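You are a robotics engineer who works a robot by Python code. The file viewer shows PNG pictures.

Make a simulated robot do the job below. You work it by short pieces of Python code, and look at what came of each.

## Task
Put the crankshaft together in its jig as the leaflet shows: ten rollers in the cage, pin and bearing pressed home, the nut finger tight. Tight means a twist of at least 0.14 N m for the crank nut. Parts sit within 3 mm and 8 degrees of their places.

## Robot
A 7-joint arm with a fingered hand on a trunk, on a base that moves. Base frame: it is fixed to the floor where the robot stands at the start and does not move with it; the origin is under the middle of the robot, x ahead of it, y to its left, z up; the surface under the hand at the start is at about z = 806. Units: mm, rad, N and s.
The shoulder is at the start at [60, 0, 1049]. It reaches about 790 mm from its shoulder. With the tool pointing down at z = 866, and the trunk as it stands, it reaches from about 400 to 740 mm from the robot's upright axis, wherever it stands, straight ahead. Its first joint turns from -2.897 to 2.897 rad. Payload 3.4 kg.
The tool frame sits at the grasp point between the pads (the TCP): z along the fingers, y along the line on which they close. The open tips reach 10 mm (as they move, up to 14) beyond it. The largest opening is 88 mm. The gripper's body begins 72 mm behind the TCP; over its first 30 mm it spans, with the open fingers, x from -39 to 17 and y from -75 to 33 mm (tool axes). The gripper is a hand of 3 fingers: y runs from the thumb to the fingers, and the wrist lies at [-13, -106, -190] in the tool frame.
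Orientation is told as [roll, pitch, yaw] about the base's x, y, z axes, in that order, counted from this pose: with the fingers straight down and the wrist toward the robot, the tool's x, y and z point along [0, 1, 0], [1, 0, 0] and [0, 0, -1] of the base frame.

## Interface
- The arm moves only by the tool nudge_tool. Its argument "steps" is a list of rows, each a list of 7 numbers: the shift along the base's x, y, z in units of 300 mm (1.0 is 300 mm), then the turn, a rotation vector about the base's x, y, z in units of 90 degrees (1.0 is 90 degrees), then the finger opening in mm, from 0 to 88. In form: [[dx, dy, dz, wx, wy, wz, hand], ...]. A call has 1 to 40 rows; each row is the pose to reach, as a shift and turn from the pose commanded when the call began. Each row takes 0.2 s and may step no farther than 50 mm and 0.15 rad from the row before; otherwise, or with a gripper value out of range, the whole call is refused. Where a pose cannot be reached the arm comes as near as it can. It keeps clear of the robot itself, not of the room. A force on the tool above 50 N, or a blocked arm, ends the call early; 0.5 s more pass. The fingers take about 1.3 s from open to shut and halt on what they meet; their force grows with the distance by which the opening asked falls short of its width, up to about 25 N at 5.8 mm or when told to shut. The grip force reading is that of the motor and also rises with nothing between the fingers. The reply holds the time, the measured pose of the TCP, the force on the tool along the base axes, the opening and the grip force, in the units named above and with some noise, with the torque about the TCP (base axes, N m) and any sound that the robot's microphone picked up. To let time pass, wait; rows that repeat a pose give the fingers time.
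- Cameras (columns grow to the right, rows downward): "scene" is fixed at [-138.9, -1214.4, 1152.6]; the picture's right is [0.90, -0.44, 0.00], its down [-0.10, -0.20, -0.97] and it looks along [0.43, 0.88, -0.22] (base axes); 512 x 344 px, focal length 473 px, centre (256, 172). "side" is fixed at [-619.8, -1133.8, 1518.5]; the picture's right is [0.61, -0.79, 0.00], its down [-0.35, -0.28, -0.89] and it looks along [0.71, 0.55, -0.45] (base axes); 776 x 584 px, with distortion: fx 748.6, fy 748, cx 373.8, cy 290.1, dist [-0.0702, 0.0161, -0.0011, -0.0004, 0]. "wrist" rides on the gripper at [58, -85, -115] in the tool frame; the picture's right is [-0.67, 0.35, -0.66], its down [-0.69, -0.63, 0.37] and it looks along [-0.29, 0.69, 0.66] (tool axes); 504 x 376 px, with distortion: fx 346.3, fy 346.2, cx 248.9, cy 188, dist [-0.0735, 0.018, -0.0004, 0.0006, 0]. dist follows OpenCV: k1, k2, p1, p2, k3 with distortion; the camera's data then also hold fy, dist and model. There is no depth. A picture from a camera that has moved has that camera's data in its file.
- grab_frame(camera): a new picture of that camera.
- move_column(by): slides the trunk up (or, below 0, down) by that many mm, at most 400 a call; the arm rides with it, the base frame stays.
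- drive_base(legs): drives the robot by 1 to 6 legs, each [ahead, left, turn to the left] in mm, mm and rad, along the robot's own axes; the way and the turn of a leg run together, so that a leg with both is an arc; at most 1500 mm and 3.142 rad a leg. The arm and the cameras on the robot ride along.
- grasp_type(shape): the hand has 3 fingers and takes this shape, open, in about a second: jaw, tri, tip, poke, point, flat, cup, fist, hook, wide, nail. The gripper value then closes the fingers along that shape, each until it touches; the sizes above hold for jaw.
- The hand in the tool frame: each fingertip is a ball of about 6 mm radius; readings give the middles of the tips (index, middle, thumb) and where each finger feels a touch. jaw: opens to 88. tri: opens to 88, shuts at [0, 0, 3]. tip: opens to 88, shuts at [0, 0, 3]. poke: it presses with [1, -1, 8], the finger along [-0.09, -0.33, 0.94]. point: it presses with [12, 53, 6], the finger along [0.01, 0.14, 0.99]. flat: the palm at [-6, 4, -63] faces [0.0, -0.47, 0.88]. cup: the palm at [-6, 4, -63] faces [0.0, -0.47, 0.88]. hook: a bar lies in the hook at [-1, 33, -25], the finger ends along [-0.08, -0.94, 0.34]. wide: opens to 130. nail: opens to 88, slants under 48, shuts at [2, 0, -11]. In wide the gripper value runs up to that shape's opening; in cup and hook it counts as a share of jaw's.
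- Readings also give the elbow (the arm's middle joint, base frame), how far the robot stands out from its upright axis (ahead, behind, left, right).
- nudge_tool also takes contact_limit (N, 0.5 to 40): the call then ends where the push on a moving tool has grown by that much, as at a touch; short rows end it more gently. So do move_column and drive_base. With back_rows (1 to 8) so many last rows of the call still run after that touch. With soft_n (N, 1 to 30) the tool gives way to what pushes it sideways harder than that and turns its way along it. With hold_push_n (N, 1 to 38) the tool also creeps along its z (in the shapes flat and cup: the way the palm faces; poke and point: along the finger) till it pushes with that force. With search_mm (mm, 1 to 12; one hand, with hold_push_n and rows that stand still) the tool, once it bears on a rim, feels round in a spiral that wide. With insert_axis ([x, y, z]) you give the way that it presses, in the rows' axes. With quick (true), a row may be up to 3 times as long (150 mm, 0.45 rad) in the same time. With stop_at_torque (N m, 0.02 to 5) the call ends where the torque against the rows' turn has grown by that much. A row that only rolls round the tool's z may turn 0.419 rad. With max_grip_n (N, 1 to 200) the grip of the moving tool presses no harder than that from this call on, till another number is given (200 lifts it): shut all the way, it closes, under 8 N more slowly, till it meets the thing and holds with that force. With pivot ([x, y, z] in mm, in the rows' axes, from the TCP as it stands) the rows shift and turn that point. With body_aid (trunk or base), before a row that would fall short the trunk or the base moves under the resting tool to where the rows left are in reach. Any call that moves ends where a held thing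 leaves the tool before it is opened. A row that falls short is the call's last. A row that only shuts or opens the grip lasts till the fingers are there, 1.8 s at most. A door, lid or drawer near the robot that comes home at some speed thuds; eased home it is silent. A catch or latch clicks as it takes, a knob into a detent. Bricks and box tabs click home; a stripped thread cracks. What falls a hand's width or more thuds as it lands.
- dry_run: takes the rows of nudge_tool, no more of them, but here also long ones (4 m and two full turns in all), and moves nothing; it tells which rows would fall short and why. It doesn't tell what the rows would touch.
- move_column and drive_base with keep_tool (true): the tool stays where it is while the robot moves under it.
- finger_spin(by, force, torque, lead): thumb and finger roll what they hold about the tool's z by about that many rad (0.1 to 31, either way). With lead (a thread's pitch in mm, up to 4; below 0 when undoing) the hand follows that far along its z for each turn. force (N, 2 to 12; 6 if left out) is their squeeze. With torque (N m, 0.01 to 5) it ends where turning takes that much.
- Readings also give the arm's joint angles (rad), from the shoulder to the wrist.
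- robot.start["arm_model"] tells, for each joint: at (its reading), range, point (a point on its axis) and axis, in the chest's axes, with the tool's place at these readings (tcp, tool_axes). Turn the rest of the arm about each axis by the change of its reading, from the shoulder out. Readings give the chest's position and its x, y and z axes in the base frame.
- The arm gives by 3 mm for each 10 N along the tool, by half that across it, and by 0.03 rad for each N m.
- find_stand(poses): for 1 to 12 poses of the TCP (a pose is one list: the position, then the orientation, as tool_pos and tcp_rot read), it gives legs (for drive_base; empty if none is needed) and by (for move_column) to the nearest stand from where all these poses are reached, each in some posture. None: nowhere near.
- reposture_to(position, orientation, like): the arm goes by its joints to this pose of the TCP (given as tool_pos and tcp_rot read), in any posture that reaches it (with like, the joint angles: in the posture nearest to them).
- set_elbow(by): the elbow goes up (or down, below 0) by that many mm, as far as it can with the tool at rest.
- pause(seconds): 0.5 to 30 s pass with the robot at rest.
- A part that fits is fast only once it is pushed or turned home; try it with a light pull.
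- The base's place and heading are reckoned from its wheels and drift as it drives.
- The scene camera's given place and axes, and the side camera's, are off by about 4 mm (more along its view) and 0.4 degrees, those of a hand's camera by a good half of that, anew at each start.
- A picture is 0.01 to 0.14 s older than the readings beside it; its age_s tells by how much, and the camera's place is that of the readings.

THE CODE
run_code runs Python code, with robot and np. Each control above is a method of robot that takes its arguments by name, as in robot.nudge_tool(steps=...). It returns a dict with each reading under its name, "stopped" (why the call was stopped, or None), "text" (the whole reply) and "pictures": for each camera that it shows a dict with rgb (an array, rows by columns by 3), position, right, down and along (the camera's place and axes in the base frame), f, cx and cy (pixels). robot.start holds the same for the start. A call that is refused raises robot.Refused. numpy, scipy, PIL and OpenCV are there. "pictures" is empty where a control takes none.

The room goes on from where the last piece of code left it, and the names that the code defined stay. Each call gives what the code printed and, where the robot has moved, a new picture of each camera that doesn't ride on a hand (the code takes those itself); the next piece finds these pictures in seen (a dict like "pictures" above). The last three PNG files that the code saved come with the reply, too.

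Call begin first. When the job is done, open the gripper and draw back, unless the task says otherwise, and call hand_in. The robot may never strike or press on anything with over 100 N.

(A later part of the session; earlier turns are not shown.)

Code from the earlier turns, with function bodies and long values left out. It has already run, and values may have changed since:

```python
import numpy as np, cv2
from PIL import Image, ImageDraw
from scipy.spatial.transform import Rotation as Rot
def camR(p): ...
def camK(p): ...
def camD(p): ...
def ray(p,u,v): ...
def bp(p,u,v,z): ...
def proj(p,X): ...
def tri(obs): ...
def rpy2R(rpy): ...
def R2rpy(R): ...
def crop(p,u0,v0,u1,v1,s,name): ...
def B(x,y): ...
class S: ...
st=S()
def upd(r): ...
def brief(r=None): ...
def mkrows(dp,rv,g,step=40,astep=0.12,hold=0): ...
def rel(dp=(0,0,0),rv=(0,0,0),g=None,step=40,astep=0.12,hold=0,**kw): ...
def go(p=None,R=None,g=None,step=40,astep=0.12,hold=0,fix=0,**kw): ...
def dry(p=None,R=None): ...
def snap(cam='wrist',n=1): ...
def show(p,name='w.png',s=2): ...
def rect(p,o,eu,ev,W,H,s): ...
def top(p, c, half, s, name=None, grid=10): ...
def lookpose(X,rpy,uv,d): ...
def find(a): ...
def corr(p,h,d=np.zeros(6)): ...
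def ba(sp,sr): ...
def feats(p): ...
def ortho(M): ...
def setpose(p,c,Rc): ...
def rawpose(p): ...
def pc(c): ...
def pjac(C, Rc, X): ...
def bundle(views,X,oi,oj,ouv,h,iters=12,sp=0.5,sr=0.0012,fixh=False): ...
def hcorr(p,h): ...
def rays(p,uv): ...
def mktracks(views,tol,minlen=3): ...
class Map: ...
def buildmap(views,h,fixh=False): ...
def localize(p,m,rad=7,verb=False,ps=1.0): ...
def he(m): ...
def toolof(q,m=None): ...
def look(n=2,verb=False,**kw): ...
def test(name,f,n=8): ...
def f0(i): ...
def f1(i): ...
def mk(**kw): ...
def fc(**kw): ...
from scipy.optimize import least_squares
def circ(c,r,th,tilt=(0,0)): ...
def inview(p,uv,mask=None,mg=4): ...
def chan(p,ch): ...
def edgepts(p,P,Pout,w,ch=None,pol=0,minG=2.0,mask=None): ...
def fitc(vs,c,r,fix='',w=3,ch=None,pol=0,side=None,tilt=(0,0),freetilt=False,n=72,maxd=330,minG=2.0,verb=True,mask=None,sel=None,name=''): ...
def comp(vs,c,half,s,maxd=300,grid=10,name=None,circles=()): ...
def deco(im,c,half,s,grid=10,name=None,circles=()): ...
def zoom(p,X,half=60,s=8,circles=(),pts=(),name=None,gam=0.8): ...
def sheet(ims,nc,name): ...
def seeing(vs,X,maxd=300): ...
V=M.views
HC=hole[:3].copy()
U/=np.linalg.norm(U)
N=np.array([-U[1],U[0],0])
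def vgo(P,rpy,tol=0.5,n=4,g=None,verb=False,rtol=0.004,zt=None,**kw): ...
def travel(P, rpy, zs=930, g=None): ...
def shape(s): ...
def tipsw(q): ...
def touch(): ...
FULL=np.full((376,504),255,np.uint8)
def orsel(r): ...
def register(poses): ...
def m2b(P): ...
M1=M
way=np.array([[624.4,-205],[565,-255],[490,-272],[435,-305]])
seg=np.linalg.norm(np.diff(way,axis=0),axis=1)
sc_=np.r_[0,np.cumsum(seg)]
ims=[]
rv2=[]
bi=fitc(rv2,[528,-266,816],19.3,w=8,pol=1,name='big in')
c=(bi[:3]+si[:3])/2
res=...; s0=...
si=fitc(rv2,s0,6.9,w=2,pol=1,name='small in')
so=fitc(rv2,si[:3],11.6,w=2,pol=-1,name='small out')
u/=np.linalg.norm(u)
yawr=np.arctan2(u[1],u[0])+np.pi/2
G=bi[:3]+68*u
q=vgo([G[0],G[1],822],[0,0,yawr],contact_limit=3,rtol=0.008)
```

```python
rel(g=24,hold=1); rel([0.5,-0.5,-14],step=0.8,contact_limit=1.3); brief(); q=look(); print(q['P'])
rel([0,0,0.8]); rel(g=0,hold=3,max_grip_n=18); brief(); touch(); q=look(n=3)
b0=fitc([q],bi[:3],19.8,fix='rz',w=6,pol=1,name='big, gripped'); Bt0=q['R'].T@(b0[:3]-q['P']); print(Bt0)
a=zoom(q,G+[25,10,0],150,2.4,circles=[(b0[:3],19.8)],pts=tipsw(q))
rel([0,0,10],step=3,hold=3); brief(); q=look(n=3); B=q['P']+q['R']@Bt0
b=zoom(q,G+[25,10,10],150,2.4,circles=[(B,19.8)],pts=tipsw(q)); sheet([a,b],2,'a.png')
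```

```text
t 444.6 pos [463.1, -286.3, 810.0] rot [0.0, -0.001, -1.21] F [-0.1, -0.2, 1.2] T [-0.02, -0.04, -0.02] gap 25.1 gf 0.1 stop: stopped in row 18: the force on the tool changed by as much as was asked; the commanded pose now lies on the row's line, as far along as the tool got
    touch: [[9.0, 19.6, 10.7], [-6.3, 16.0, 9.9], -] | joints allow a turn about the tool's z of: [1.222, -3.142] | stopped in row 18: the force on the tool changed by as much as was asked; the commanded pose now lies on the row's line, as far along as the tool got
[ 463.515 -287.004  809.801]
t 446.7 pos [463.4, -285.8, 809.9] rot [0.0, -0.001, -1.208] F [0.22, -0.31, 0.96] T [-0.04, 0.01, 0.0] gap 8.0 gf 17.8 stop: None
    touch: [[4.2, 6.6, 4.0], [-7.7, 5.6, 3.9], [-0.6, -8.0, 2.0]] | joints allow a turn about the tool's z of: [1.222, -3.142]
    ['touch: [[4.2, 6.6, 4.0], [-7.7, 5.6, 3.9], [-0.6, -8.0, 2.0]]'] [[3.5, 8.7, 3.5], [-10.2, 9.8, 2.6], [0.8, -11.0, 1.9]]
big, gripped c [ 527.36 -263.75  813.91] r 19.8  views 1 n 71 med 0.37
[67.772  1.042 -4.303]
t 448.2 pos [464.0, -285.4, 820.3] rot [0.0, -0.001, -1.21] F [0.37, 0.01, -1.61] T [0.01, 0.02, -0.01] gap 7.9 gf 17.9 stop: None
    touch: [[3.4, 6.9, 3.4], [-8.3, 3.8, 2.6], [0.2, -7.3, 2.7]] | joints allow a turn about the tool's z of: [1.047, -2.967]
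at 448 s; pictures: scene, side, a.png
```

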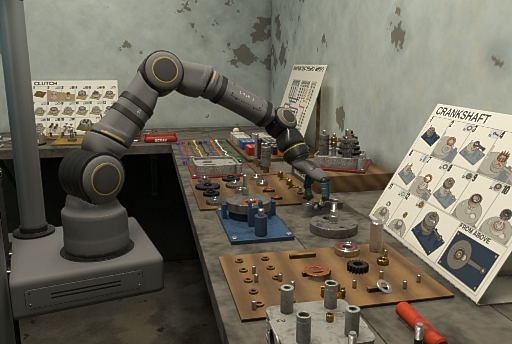

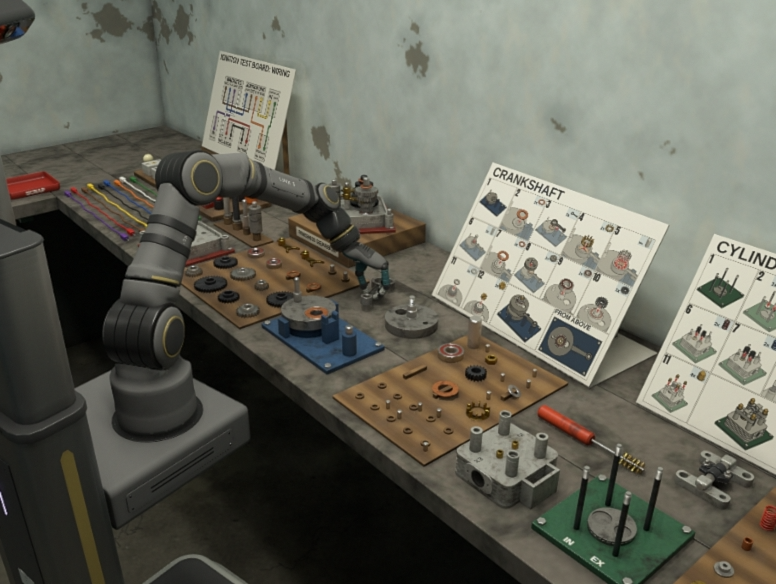

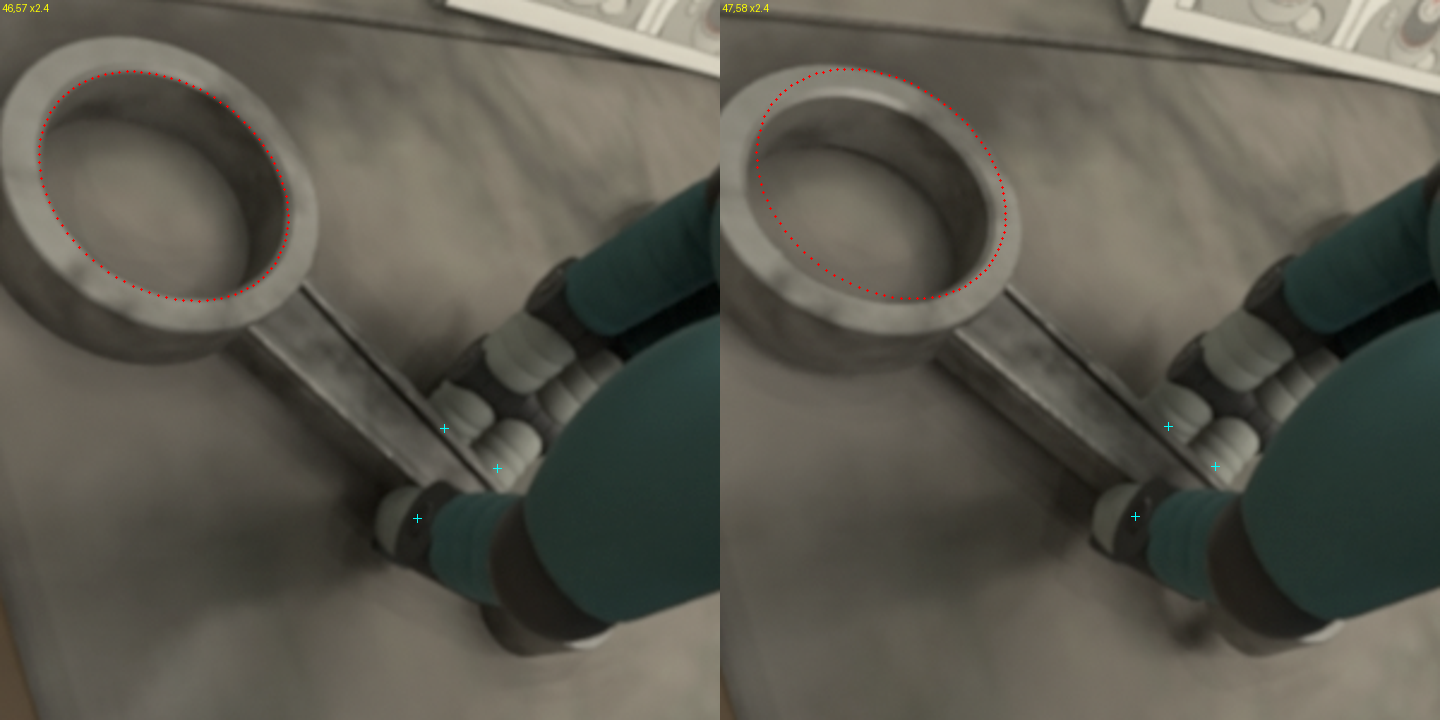

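```python
def fitrod(q,B,tilt,w=7):
    b=fitc([q],B,19.8,fix='r',w=w,pol=1,tilt=tilt,freetilt=True,name='big',mask=FULL); 
    print('   tool',q['R'].T@(b[:3]-q['P']),'tilt in tool',q['R'].T@np.r_[b[4:],0]); return b
ax=q['R'][:,1]
b1=fitrod(q,B-[0,0,7],(-0.11*-ax[:2]))
rel([0,0,10],step=3,hold=3); brief(); q=look(n=3); b2=fitrod(q,b1[:3]+[0,0,8],b1[4:]); a=zoom(q,G+[25,10,20],150,2.4,circles=[(b2[:3],19.8,b2[4:])],pts=tipsw(q))
upd(robot.pause(seconds=3)); brief(); q=look(n=3); b3=fitrod(q,b2[:3],b2[4:],4); b=zoom(q,G+[25,10,20],150,2.4,circles=[(b3[:3],19.8,b3[4:])],pts=tipsw(q)); sheet([a,b],2,'a.png')
```

```text
big c [ 529.06 -264.79  815.87] r 19.8 tilt [-0.018  0.094] views 1 n 71 med 0.13
   tool [68.324  3.223  4.482] tilt in tool [ 0.016 -0.094  0.   ]
t 449.7 pos [463.1, -286.0, 829.9] rot [-0.002, 0.0, -1.209] F [-0.09, 0.04, -1.56] T [-0.05, 0.04, 0.0] gap 7.7 gf 17.9 stop: None
    touch: [[4.6, 6.9, 2.8], [-8.8, 5.2, 2.9], [-1.2, -7.8, 2.0]] | joints allow a turn about the tool's z of: [1.047, -2.967]
big c [ 528.47 -269.63  803.39] r 19.8 tilt [0.148 0.394] views 1 n 53 med 0.2
   tool [66.619  8.711 26.873] tilt in tool [ 0.278 -0.316 -0.001]
t 452.7 pos [463.2, -286.0, 829.9] rot [-0.002, 0.0, -1.209] F [-0.12, -0.04, -2.0] T [-0.01, 0.08, 0.03] gap 7.6 gf 18.1 stop: None
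    touch: [[3.7, 6.0, 3.1], [-8.4, 5.0, 3.3], [0.4, -8.7, 1.4]]
big c [ 528.44 -269.67  802.2 ] r 19.8 tilt [0.156 0.373] views 1 n 51 med 0.22
   tool [66.658  8.517 28.022] tilt in tool [ 0.277 -0.294 -0.001]
at 453 s; pictures: scene, side, a.png
```

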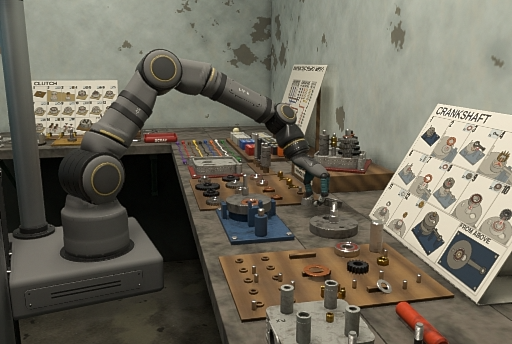

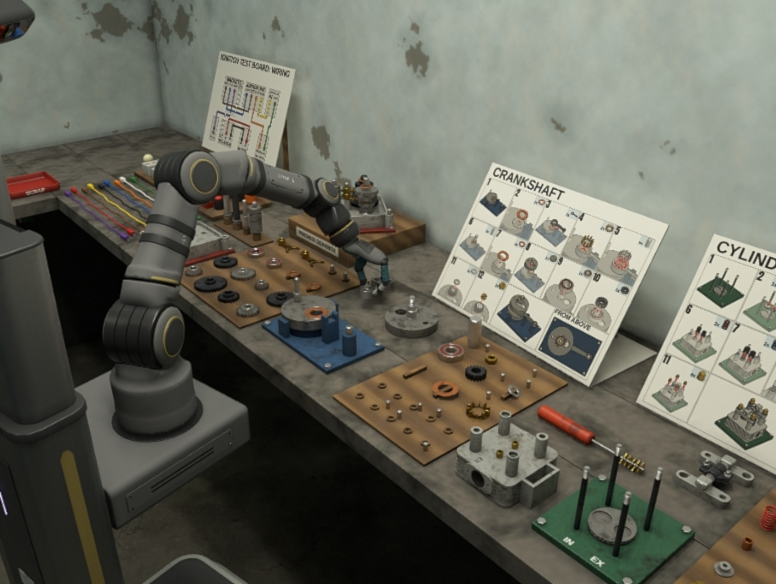

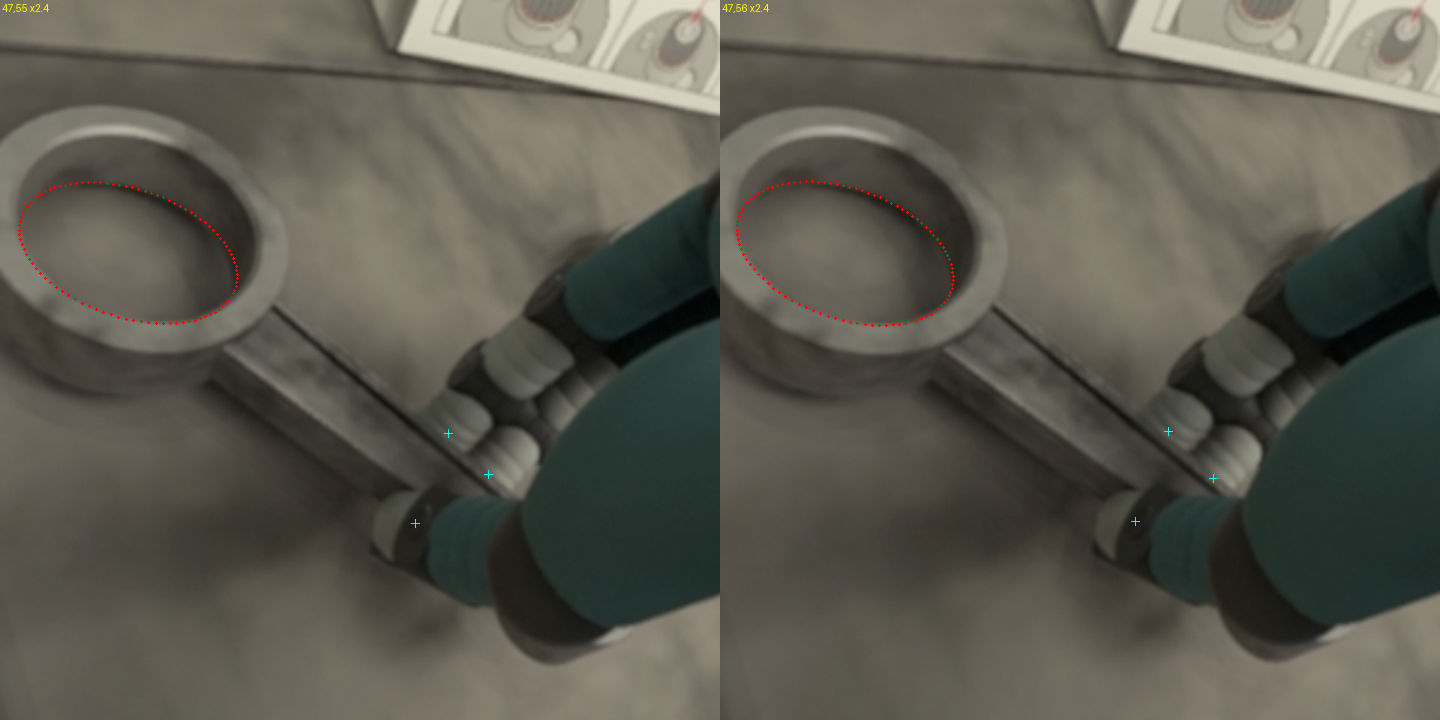

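```python
rel([0,0,-19.5],step=1.5,contact_limit=5); brief(); rel(g=26,hold=2); brief(); rel([0,0,25],step=5)
ims=[]
for z in (853,863,866):
    c=HC+46*U; c[2]=z; A=[]
    for p in seeing(V,c,260):
        A.append(rect(p,c-25*U+25*N,U,-N,50,50,10))
    im=Image.fromarray((255*(np.median(A,0)/255.)**0.6).astype(np.uint8)); d=ImageDraw.Draw(im)
    for s_ in range(25,71,5): d.line([(s_-21)*10,0,(s_-21)*10,8],fill=(255,255,0)); d.text(((s_-21)*10-5,10),str(s_),fill=(255,255,0))
    for n_ in range(-20,21,5): d.line([0,(25-n_)*10,8,(25-n_)*10],fill=(255,255,0)); d.text((10,(25-n_)*10-5),str(n_),fill=(255,255,0))
    ims.append(im)
sheet(ims,3,'a.png')
```

```text
t 455.8 pos [464.6, -286.0, 812.6] rot [0.0, 0.0, -1.209] F [1.5, -0.7, -1.2] T [-0.07, -0.03, 0.01] gap 7.4 gf 17.6 stop: None
    touch: [[4.3, 6.0, 2.8], [-10.0, 5.2, 3.5], [-0.4, -8.9, 2.3]] | joints allow a turn about the tool's z of: [1.222, -2.967]
t 457.6 pos [463.4, -285.0, 811.9] rot [0.0, 0.0, -1.209] F [-0.1, -0.06, -0.27] T [0.04, 0.01, 0.01] gap 25.4 gf 0.0 stop: None
    joints allow a turn about the tool's z of: [1.222, -2.967]
at 459 s; pictures: scene, side, a.png
```

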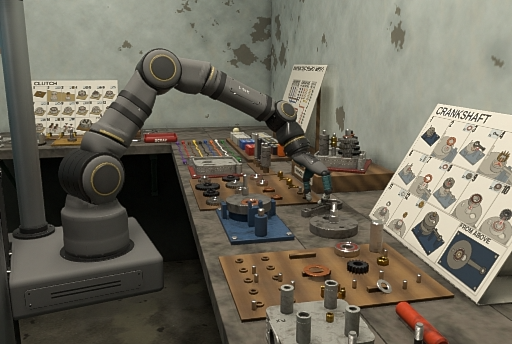

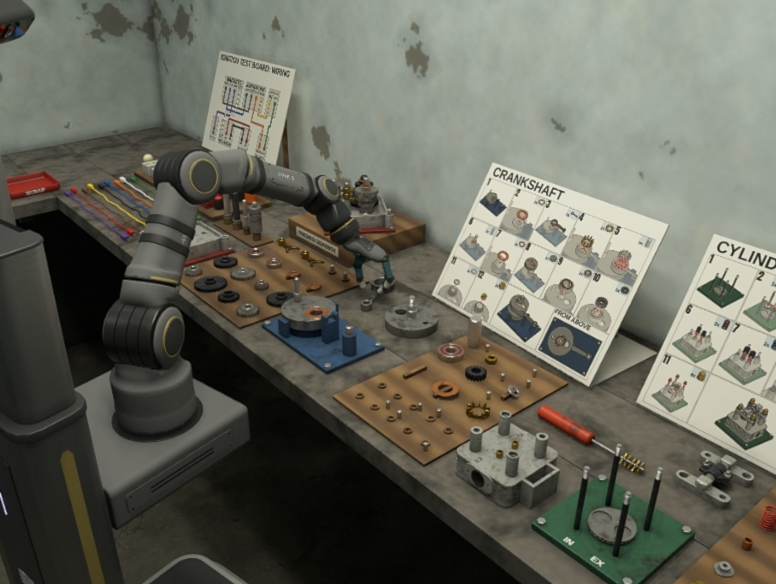

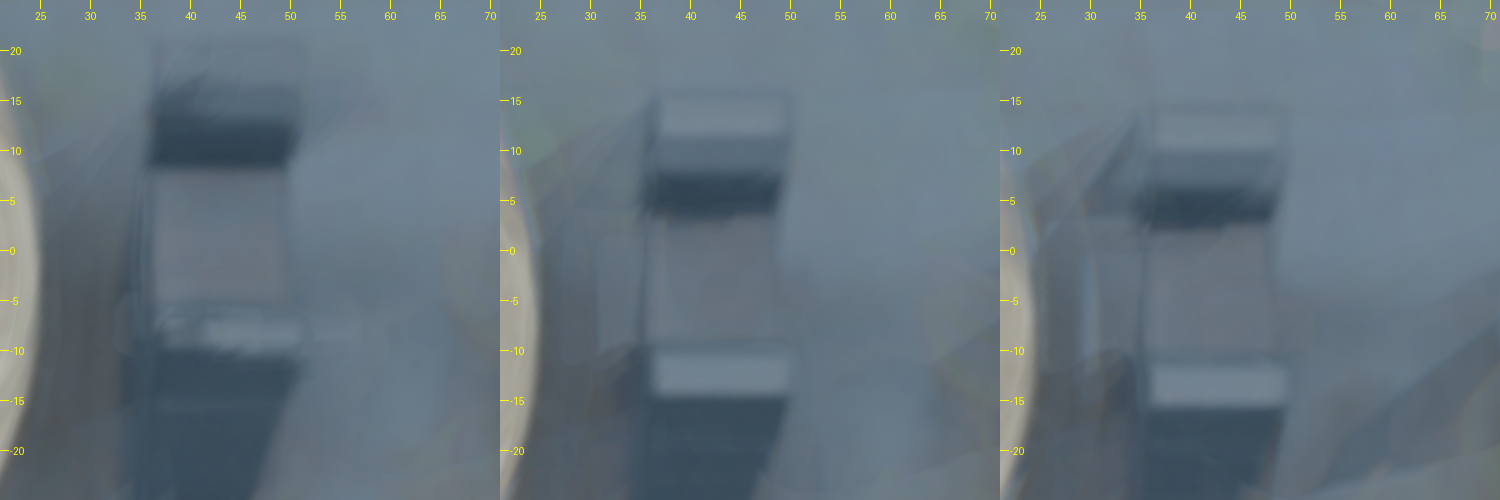

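```python
go([450,-300,882],[0,0,-0.8],hold=1); shape('tip'); rel(g=28,hold=1); qa=look(n=3)
go([455,-310,880],[0,0,-0.4],hold=1); qb=look(n=3)
bi=fitc([qa,qb],bi[:3],19.8,fix='rz',w=5,pol=1,name='big'); so=fitc([qa,qb],so[:3],11.75,fix='rz',w=5,pol=-1,name='small')
u=(so-bi)[:3]; u[2]=0; print(np.linalg.norm(u)); u/=np.linalg.norm(u); yawr=np.arctan2(u[1],u[0])+np.pi/2; print(yawr)
a=zoom(qa,(bi+so)[:3]/2,125,2.8,circles=[(so[:3],so[3]),(bi[:3],bi[3])])
G=bi[:3]+30.5*u
travel([G[0],G[1],840],[0,0,yawr],zs=870)
q=vgo([G[0],G[1],828],[0,0,yawr],contact_limit=3,rtol=0.008); brief()
b1=fitc([q],bi[:3],19.8,fix='rz',w=5,pol=1,name='big',mask=FULL); print(q['R'].T@(b1[:3]-q['P']))
sheet([a,zoom(q,G,125,2.8,circles=[(so[:3],so[3]),(bi[:3],bi[3])],pts=tipsw(q))],2,'a.png')
```

```text
big c [ 526.75 -264.05  813.91] r 19.8  views 2 n 144 med 0.24
small c [ 432.17 -295.36  814.39] r 11.75  views 2 n 117 med 0.22
99.62571972369298
-1.2510754255768752
at [ 497.73 -274.09  828.31] rpy [ 0.005  0.001 -1.255] err [ 0.07  0.46 -0.31] n 9 sd [0.17 0.3  0.27]
t 469.0 pos [496.5, -274.3, 828.1] rot [0.005, 0.004, -1.253] F [0.4, 0.0, 0.2] T [0.0, 0.04, -0.01] gap 28.8 gf 0.0 stop: None
    joints allow a turn about the tool's z of: [0.698, -2.793]
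big c [ 527.96 -263.12  813.91] r 19.8  views 1 n 71 med 0.39
[32.073 -1.016 14.561]
at 469 s; pictures: scene, side, a.png
```

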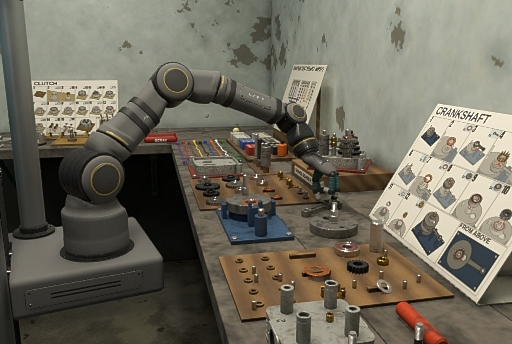

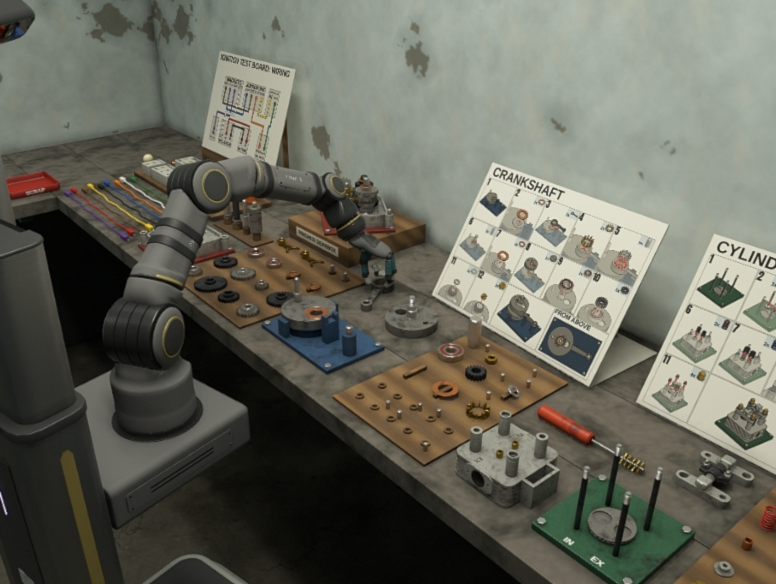

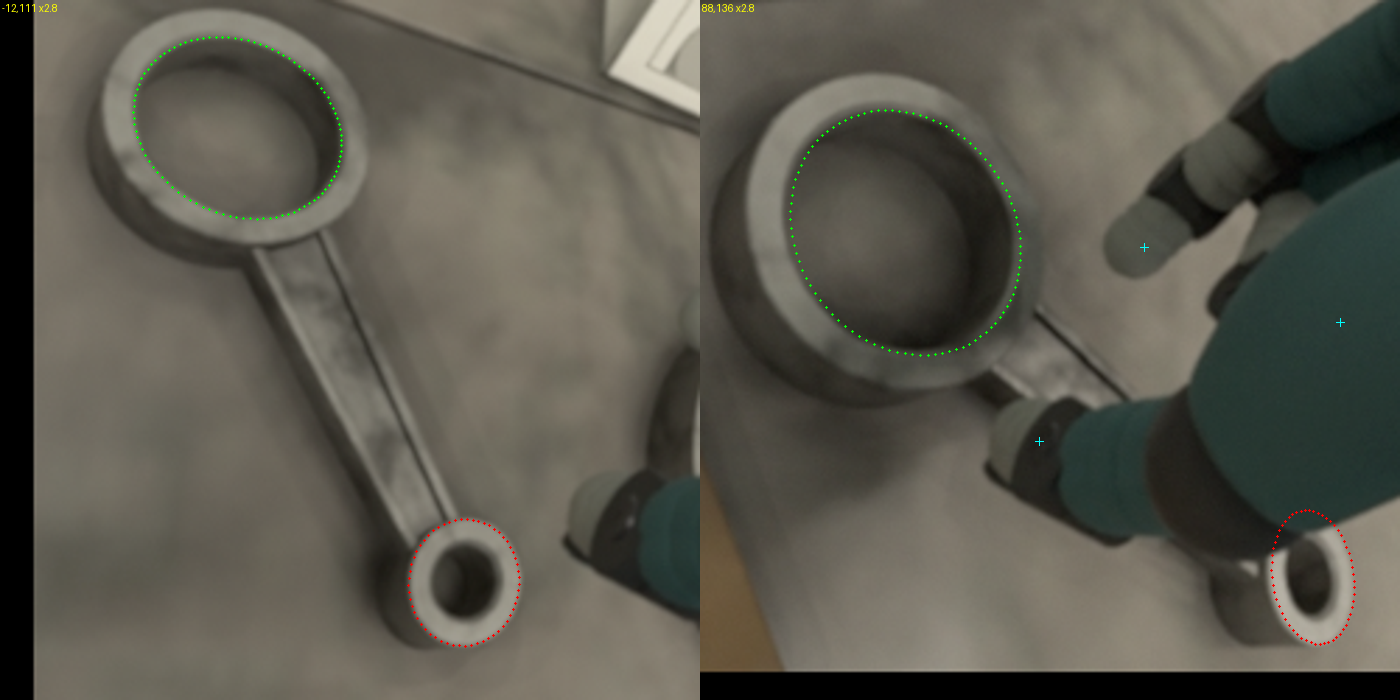

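```python
def relt(d,**kw): return rel(st.R@np.array(d,float),**kw)
relt([1.3,-0.8,10],step=2,contact_limit=2); q=look(n=2)
b1=fitc([q],bi[:3],19.8,fix='rz',w=5,pol=1,name='big',mask=FULL); Bt=q['R'].T@(b1[:3]-q['P']); print(Bt,q['P'])
relt([Bt[0]-30.7,Bt[1],Bt[2]+2.3],step=1,contact_limit=2); brief(); q=look(n=2)
b1=fitc([q],bi[:3],19.8,fix='rz',w=5,pol=1,name='big',mask=FULL); Bt=q['R'].T@(b1[:3]-q['P']); print(Bt,q['P'])
rel(g=0,hold=3,max_grip_n=25); brief(); touch(); q=look(n=3)
b1=fitc([q],bi[:3],19.8,fix='rz',w=5,pol=1,name='big',mask=FULL); Bt=q['R'].T@(b1[:3]-q['P']); print(Bt)
s1=fitc([q],so[:3],7.5,fix='rz',w=5,pol=1,name='small',mask=FULL); St=q['R'].T@(s1[:3]-q['P']); print(St)
a=zoom(q,G,135,2.6,circles=[(s1[:3],7.5),(b1[:3],19.8)],pts=tipsw(q))
rel([0,0,12],step=3,hold=3); brief(); q=look(n=3)
sheet([a,zoom(q,G+[0,0,12],135,2.6,circles=[(q['P']+q['R']@St,7.5),(q['P']+q['R']@Bt,19.8)],pts=tipsw(q))],2,'a.png')
```

```text
big c [ 528.07 -262.89  813.91] r 19.8  views 1 n 72 med 0.32
[31.721 -0.133  3.934] [ 497.939 -272.85   817.732]
t 472.2 pos [497.9, -272.4, 811.8] rot [0.005, 0.004, -1.253] F [0.1, -0.1, 0.3] T [0.01, 0.01, -0.03] gap 28.8 gf 0.1 stop: None
    joints allow a turn about the tool's z of: [0.698, -2.793]
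big c [ 528.   -263.02  813.91] r 19.8  views 1 n 72 med 0.35
[30.911 -0.271 -2.171] [ 498.705 -272.861  811.591]
t 474.2 pos [498.5, -271.9, 810.5] rot [0.005, 0.004, -1.253] F [-0.18, -0.09, -0.01] T [-0.01, 0.04, 0.0] gap 11.8 gf 24.8 stop: None
    touch: [[0.5, 8.9, 3.1], -, [0.2, -6.3, 2.1]] | joints allow a turn about the tool's z of: [0.698, -2.793]
    ['touch: [[0.5, 8.9, 3.1], -, [0.2, -6.3, 2.1]]'] [[0.4, 11.9, 2.8], [-7.3, -2.4, -47.7], [-0.4, -10.5, 2.1]]
big c [ 528.44 -263.74  813.91] r 19.8  views 1 n 72 med 0.43
[31.244  0.937 -3.159]
small c [ 432.49 -295.86  814.39] r 7.5  views 1 n 59 med 0.36
[-69.936   1.577  -4.048]
t 475.7 pos [498.6, -272.1, 822.6] rot [0.005, 0.004, -1.253] F [-0.22, -0.13, -1.94] T [0.01, -0.02, -0.02] gap 11.8 gf 24.9 stop: None
    touch: [[1.5, 8.6, 3.2], -, [-0.2, -6.9, 2.3]] | joints allow a turn about the tool's z of: [0.698, -2.793]
at 476 s; pictures: scene, side, a.png
```

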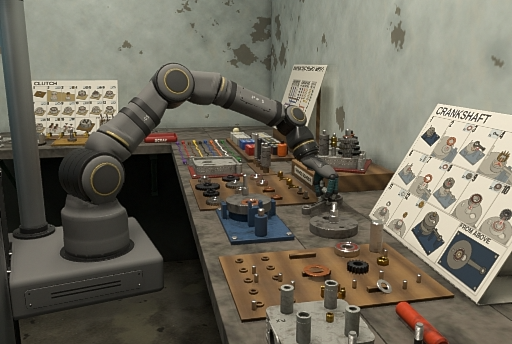

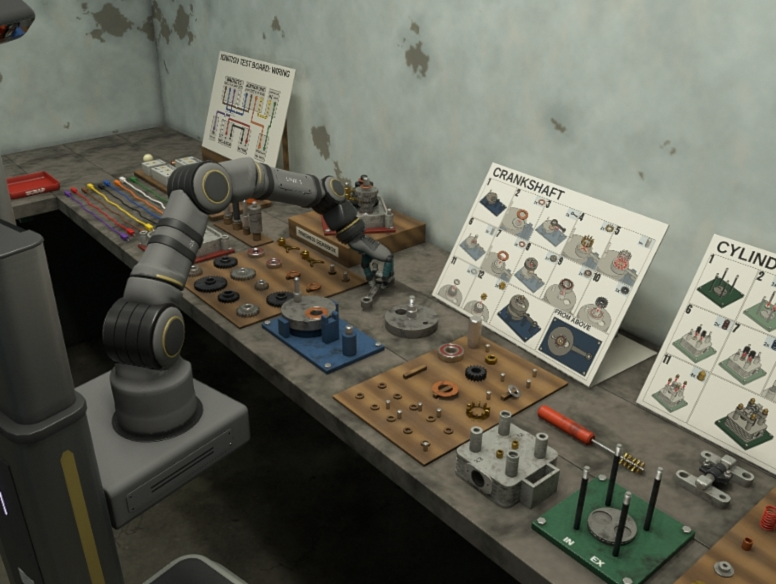

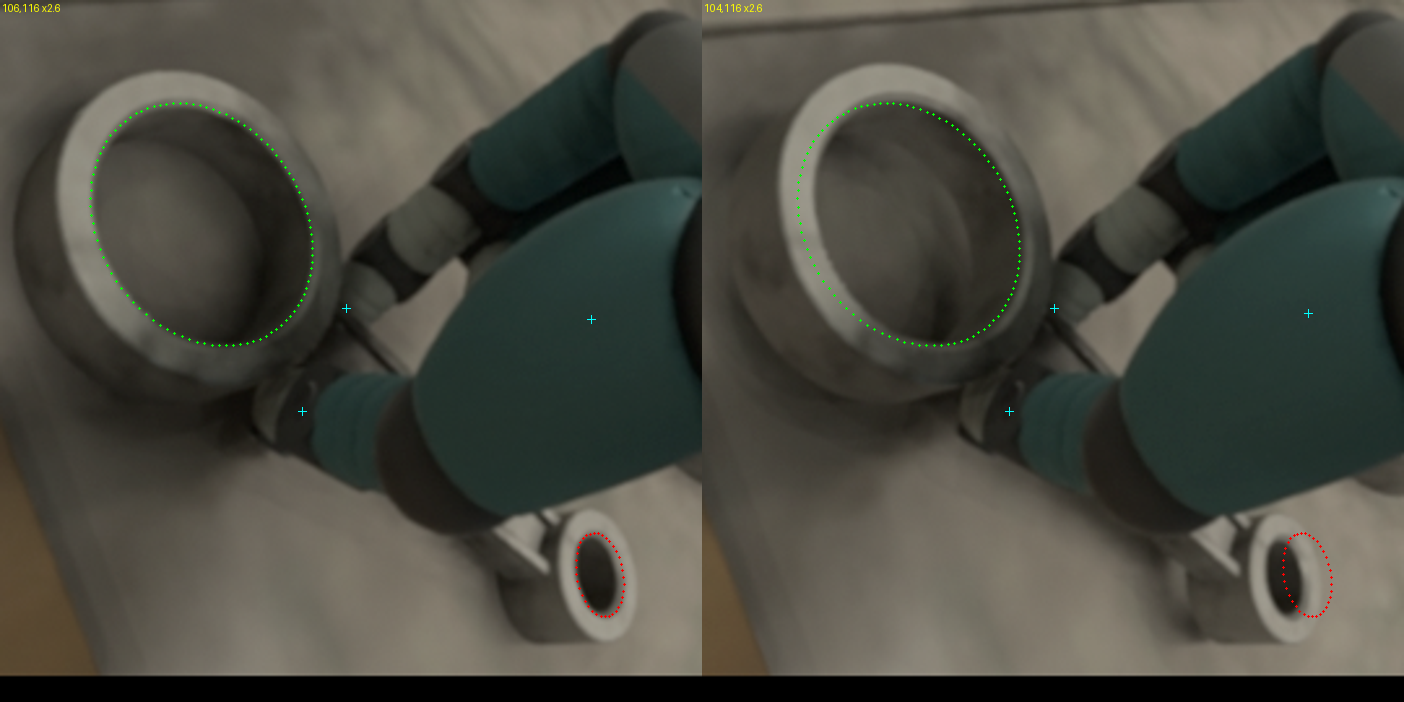

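```python
src8=r'''
def fitrigid(vs,model,T,R,ws=(5,3,1.5,1.25),prior=(5,5,5,.2,.2,.2),mask=None,minG=2.0,verb=True,name=''):
    # model: list of (centre, r, pol, ch, side); T,R pose of the body
    T=np.array(T,float); x=np.zeros(6); prior=np.array(prior,float)
    def pose(x): return T+x[:3],Rot.from_rotvec(x[3:]).as_matrix()@R
    for wi in ws:
        t,Rm=pose(x); ob=[]
        for p in vs:
            for c,r,pol,ch,side in model:
                th=np.linspace(0,2*np.pi,int(max(24,r*4)),endpoint=False); L=circ(c,r,th); Lo=circ(c,r+.1,th)
                ok,e,nn,g=edgepts(p,t+L@Rm.T,t+Lo@Rm.T,wi,ch,pol,minG,mask)
                if side:
                    d=Rm.T@(np.array(p['position'])-t)-c; cs=np.cos(th-np.arctan2(d[1],d[0])); ok&=(cs>0.1) if side=='near' else (cs<-0.1)
                ob.append((p,L[ok],e[ok],nn[ok]))
        def f(x):
            t,Rm=pose(x); return np.concatenate([((proj(p,t+L@Rm.T)-e)*nn).sum(1) for p,L,e,nn in ob if len(L)]+[0.3*x/prior])
        o=least_squares(f,x,loss='cauchy',f_scale=0.3,x_scale=[1,1,1,.02,.02,.02]); x=o.x
    t,Rm=pose(x); st.fit=(len(o.fun)-6,np.median(np.abs(o.fun[:-6])))
    if verb: print(name,'T',t.round(2),'rot',Rot.from_matrix(Rm).as_euler('xyz').round(3),'n',len(o.fun)-6,'med',st.fit[1].round(2))
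    return t,Rm
def mcirc(model,t,Rm):
    n=Rm[:,2]; tl=np.cross([0,0,1],n); tl=tl/max(np.linalg.norm(tl),1e-9)*np.arccos(n[2]); return [(t+Rm@np.array(m[0],float),m[1],tl[:2]) for m in model]
'''
open('h8.py','w').write(src8); exec(src8)
ROD=[([0,0,0],19.8,1,None,None),([0,0,0],25.2,-1,None,None),([100,0,0],7.5,1,None,None),([100,0,0],11.75,-1,None,None)]
def Rz(a): return Rot.from_rotvec([0,0,a]).as_matrix()
Rr=Rz(np.arctan2(u[1],u[0]))@Rot.from_rotvec([0,0.06,0]).as_matrix()
t,Rr=fitrigid([q],ROD,q['P']+q['R']@Bt+[0,0,2],Rr,mask=FULL); Ht,HR=q['R'].T@(t-q['P']),q['R'].T@Rr; print(Ht,Ht+HR@[100,0,0])
def heldfit(model,q,**kw):
    global Ht,HR
    t,Rr=fitrigid([q],model,q['P']+q['R']@Ht,q['R']@HR,mask=FULL,**kw); Ht,HR=q['R'].T@(t-q['P']),q['R'].T@Rr; return t,Rr
rel([0,0,15],step=3,hold=3); q=look(n=3); t,Rr=heldfit(ROD,q); print(Ht,Ht+HR@[100,0,0])
upd(robot.pause(seconds=4)); brief(); q=look(n=3); t,Rr=heldfit(ROD,q); print(Ht,Ht+HR@[100,0,0])
zoom(q,q['P'],135,3.5,circles=mcirc(ROD,t,Rr),name='a.png')
```

```text
T [ 527.06 -266.49  826.18] rot [-0.03   0.053 -2.829] n 201 med 0.3
[30.337  1.76  -4.223] [-69.55    1.363   0.505]
 T [ 528.61 -264.95  841.96] rot [-0.028  0.052 -2.83 ] n 194 med 0.29
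[30.338  1.869 -4.099] [-69.555   1.392   0.505]
t 481.4 pos [499.8, -272.6, 837.8] rot [0.005, 0.004, -1.253] F [-0.04, -0.09, -1.99] T [0.02, 0.0, 0.02] gap 11.7 gf 24.7 stop: None
    touch: [[0.6, 9.5, 3.2], -, [0.7, -7.3, 1.3]]
 T [ 529.18 -264.95  842.43] rot [-0.025  0.057 -2.845] n 195 med 0.29
[30.448  2.216 -4.335] [-69.405   0.286   0.744]
at 481 s; pictures: scene, side, a.png
```

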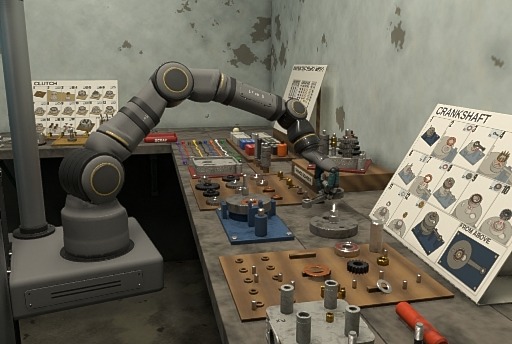

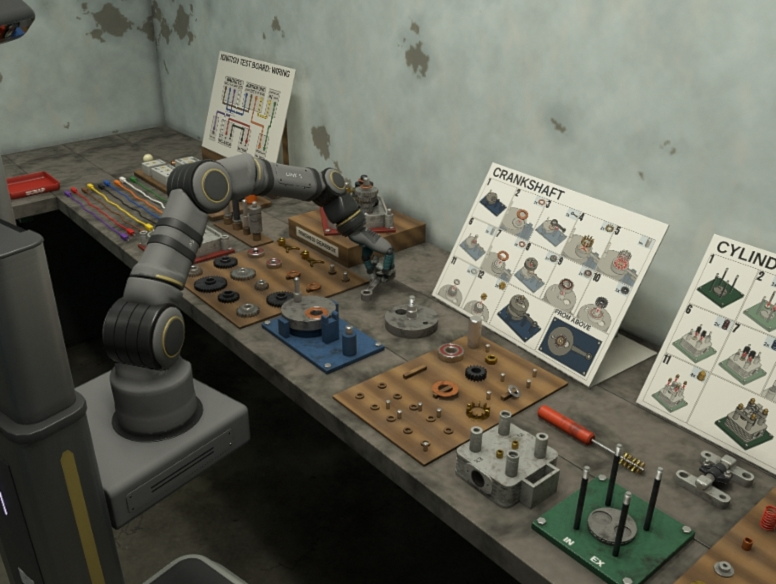

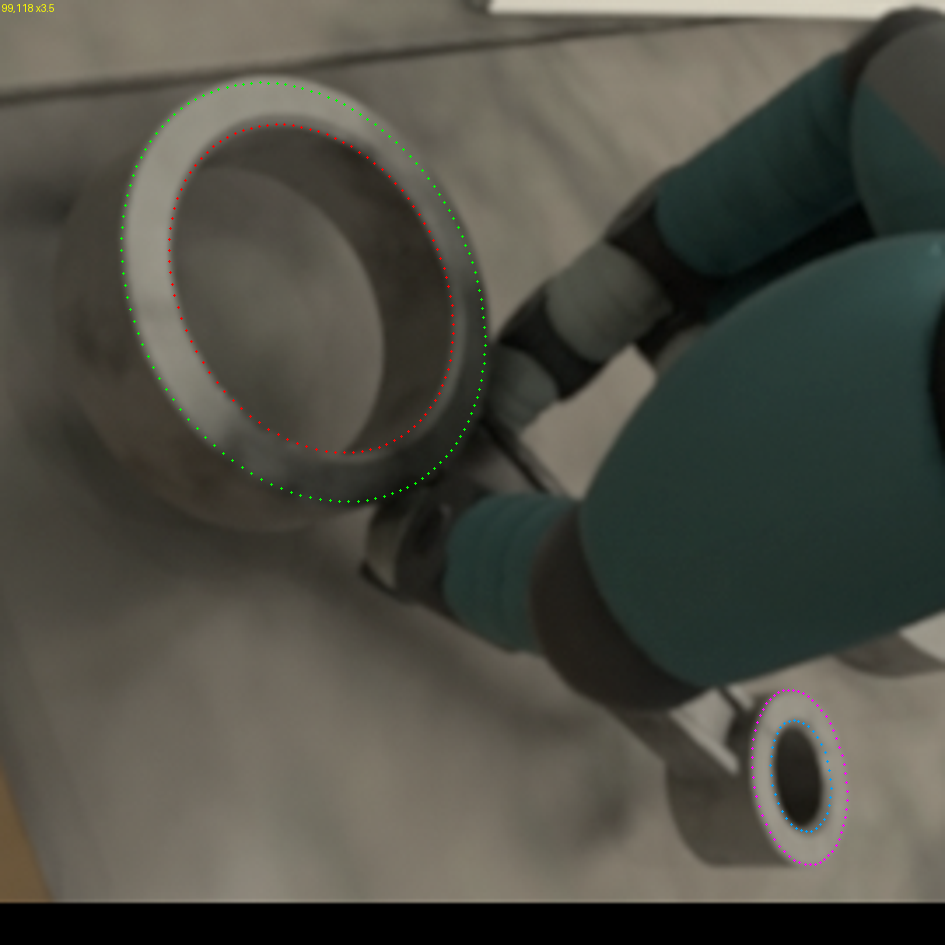

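```python
ROD=[([0,0,0],19.8,1,None,None),([0,0,0],25.2,-1,None,None),([100,0,0],6.9,1,None,None),([100,0,0],11.75,-1,None,None)]
PEG=np.array([267.3,-387.8,0]); hd=np.arctan2(PEG[1]-HC[1],PEG[0]-HC[0])
def tool_for(t,Rr): Rt=Rr@HR.T; return np.array(t,float)-Rt@Ht,Rt
Pt,Rt=tool_for([HC[0],HC[1],890],Rz(hd)); print(Pt,R2rpy(Rt))
rel([0,0,100],step=12); brief()
print(dry(Pt+[0,0,50],Rt)); print(dry(Pt-[0,0,25],Rt))
```

```text
[ 281.291 -319.664  887.184] [-0.051 -0.021 -0.206]
t 483.7 pos [500.7, -273.2, 937.2] rot [0.005, 0.004, -1.253] F [0.5, -0.1, -2.8] T [0.02, -0.01, -0.03] gap 11.7 gf 25.1 stop: None
    touch: [[1.4, 9.7, 3.0], -, [1.0, -6.7, 2.0]] | joints allow a turn about the tool's z of: [0.349, -2.443]
every row is in reach
fingertips at the last pose, as now bent (base frame): [[291.0, -322.0, 935.0], [275.0, -323.0, 988.0], [270.0, -318.0, 936.0]]
every row is in reach
fingertips at the last pose, as now bent (base frame): [[291.0, -322.0, 860.0], [275.0, -323.0, 913.0], [270.0, -318.0, 861.0]]
at 484 s; pictures: scene, side
```

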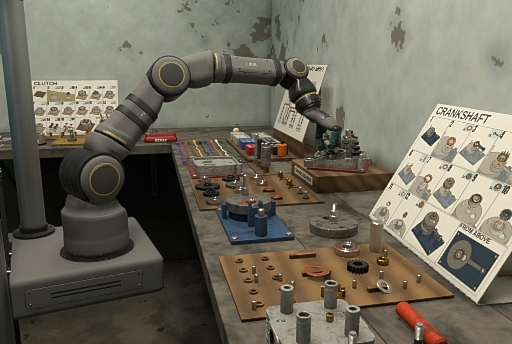

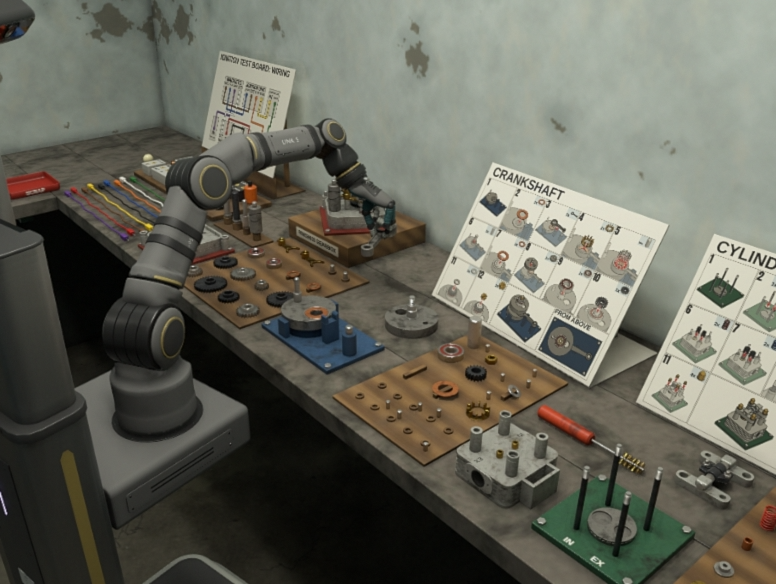

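```python
go(Pt+[0,0,50],Rt,step=9,astep=0.04,hold=1); brief(); print(st.r['joint angles'])
go(Pt+[0,0,5],Rt,step=6,hold=1,contact_limit=4); q=look(n=3,verb=True); t,Rr=heldfit(ROD,q)
Pt,Rt=tool_for([HC[0],HC[1],885],Rz(hd)); q=vgo(Pt,Rt,rtol=0.008,contact_limit=3); q=look(n=3); t,Rr=heldfit(ROD,q)
print('big',t-HC,'small',t+Rr@[100,0,0]-PEG)
zoom(q,q['P'],150,3.2,circles=mcirc(ROD,t,Rr)+[(PEG+[0,0,863.3],4.7),(HC+[0,0,2],21.5)],name='a.png')
```

```text
t 490.2 pos [279.0, -320.0, 940.0] rot [-0.054, -0.022, -0.209] F [-1.0, -0.1, -2.4] T [0.02, 0.03, -0.02] gap 11.7 gf 24.6 stop: None
    touch: [[0.4, 8.7, 3.0], -, [0.8, -7.4, 2.1]] | joints allow a turn about the tool's z of: [3.142, -3.142]
[-0.456, -0.604, -0.6, 2.311, -0.607, 0.731, 0.353]
loc n 249 / 280 med 0.22 d [ 0.245 -0.155  0.746] [ 0.326  0.102 -0.21 ] sd tcp [0.033 0.022 0.083]
 T [ 291.02 -290.38  896.42] rot [ 0.004  0.085 -1.8  ] n 165 med 0.25
at [ 281.96 -319.73  881.89] rpy [-0.143 -0.019 -0.198] err [-0.39 -0.06  0.71] n 212 sd [0.04 0.02 0.09]
 T [ 290.3  -290.24  884.21] rot [-0.001 -0.013 -1.803] n 215 med 0.28
big [ 0.636 -0.122 36.121] small [ -0.043   0.256 885.498]
at 495 s; pictures: scene, side, a.png
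```

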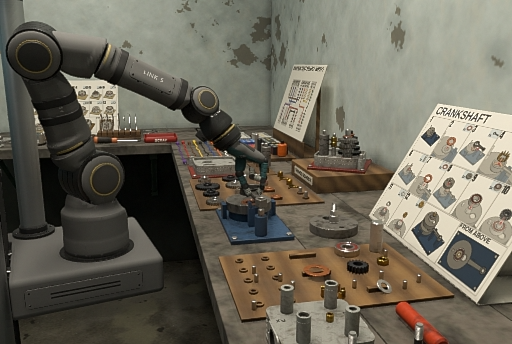

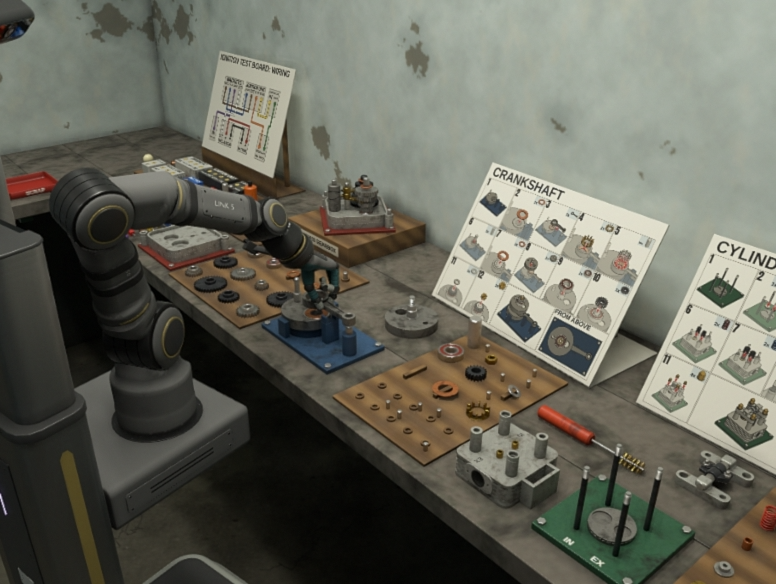

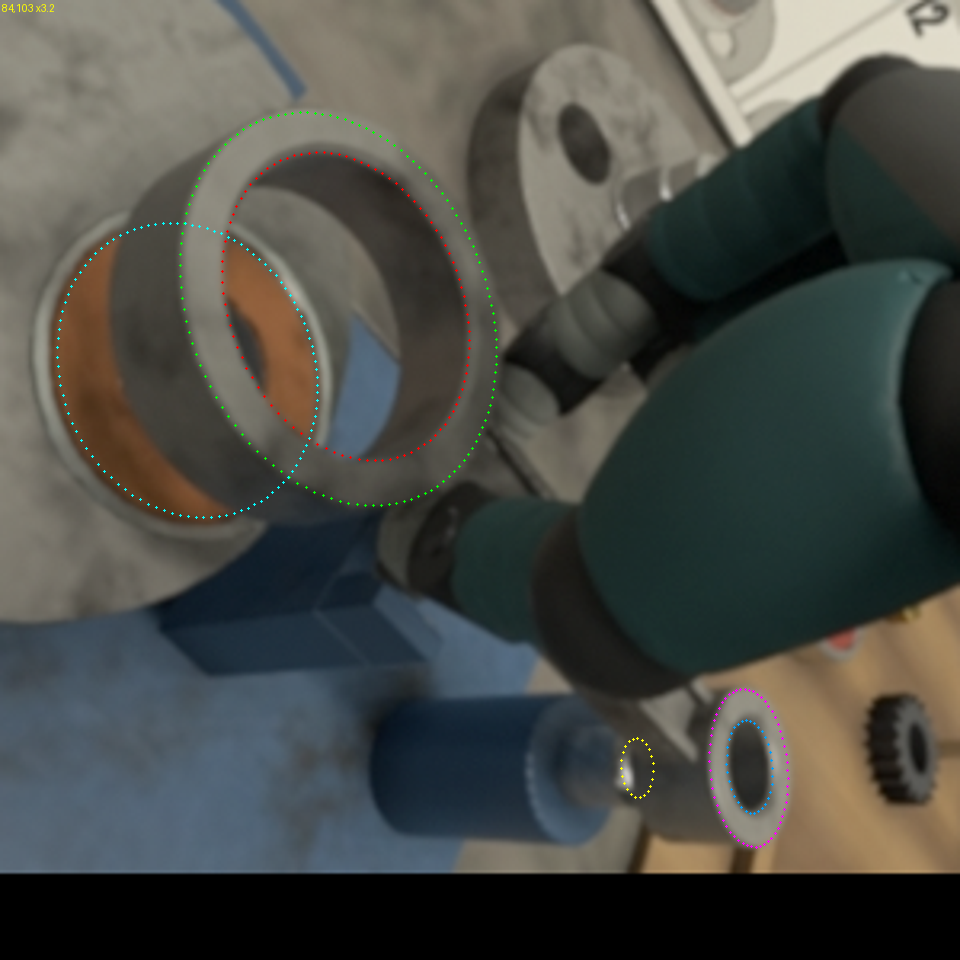

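```python
for z in (880,876,872,869,866):
    Pt,Rt=tool_for([HC[0],HC[1],z],Rz(hd)); er=Rot.from_matrix(Rt@q['R'].T).as_rotvec()
    if np.linalg.norm(er)<0.02: er*=0; Pt=np.array([HC[0],HC[1],z])-(t-q['P'])
    r=rel(Pt-q['P'],er,step=1,contact_limit=2.0); q=look(n=2); t,Rr=heldfit(ROD,q,verb=False)
    print(z,'big',(t-HC).round(2),'small',(t+Rr@[100,0,0]-PEG).round(2),r['ft_force'],r['stopped'])
    if r['stopped']: break
brief()
zoom(q,q['P'],150,3.2,circles=mcirc(ROD,t,Rr)+[(PEG+[0,0,863.3],4.7),(HC+[0,0,2],21.5)],name='a.png')
```

```text
880 big [-1.12 -0.31 31.76] small [ -1.78   0.06 881.1 ] [-0.6, 0.3, -1.3] None
876 big [-0.64  0.3  28.99] small [ -1.23   0.66 878.13] [0.0, 2.3, -1.7] None
872 big [ 0.25  0.24 22.99] small [ -0.94   0.96 877.64] [0.9, 0.9, -0.5] None
869 big [ 1.28 -0.57 20.48] small [ -0.24   0.02 866.87] [-0.6, 0.6, -1.5] None
866 big [ 0.07  0.18 16.33] small [  0.61   0.28 865.41] [0.3, 1.1, -1.7] None
t 502.2 pos [281.9, -320.5, 863.2] rot [-0.092, -0.019, -0.171] F [0.3, 1.1, -1.7] T [-0.02, -0.02, -0.03] gap 11.0 gf 24.5 stop: None
    touch: [[0.9, 8.5, 3.0], -, [1.1, -6.2, 2.6]] | joints allow a turn about the tool's z of: [3.665, -3.665]
at 502 s; pictures: scene, side, a.png
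```

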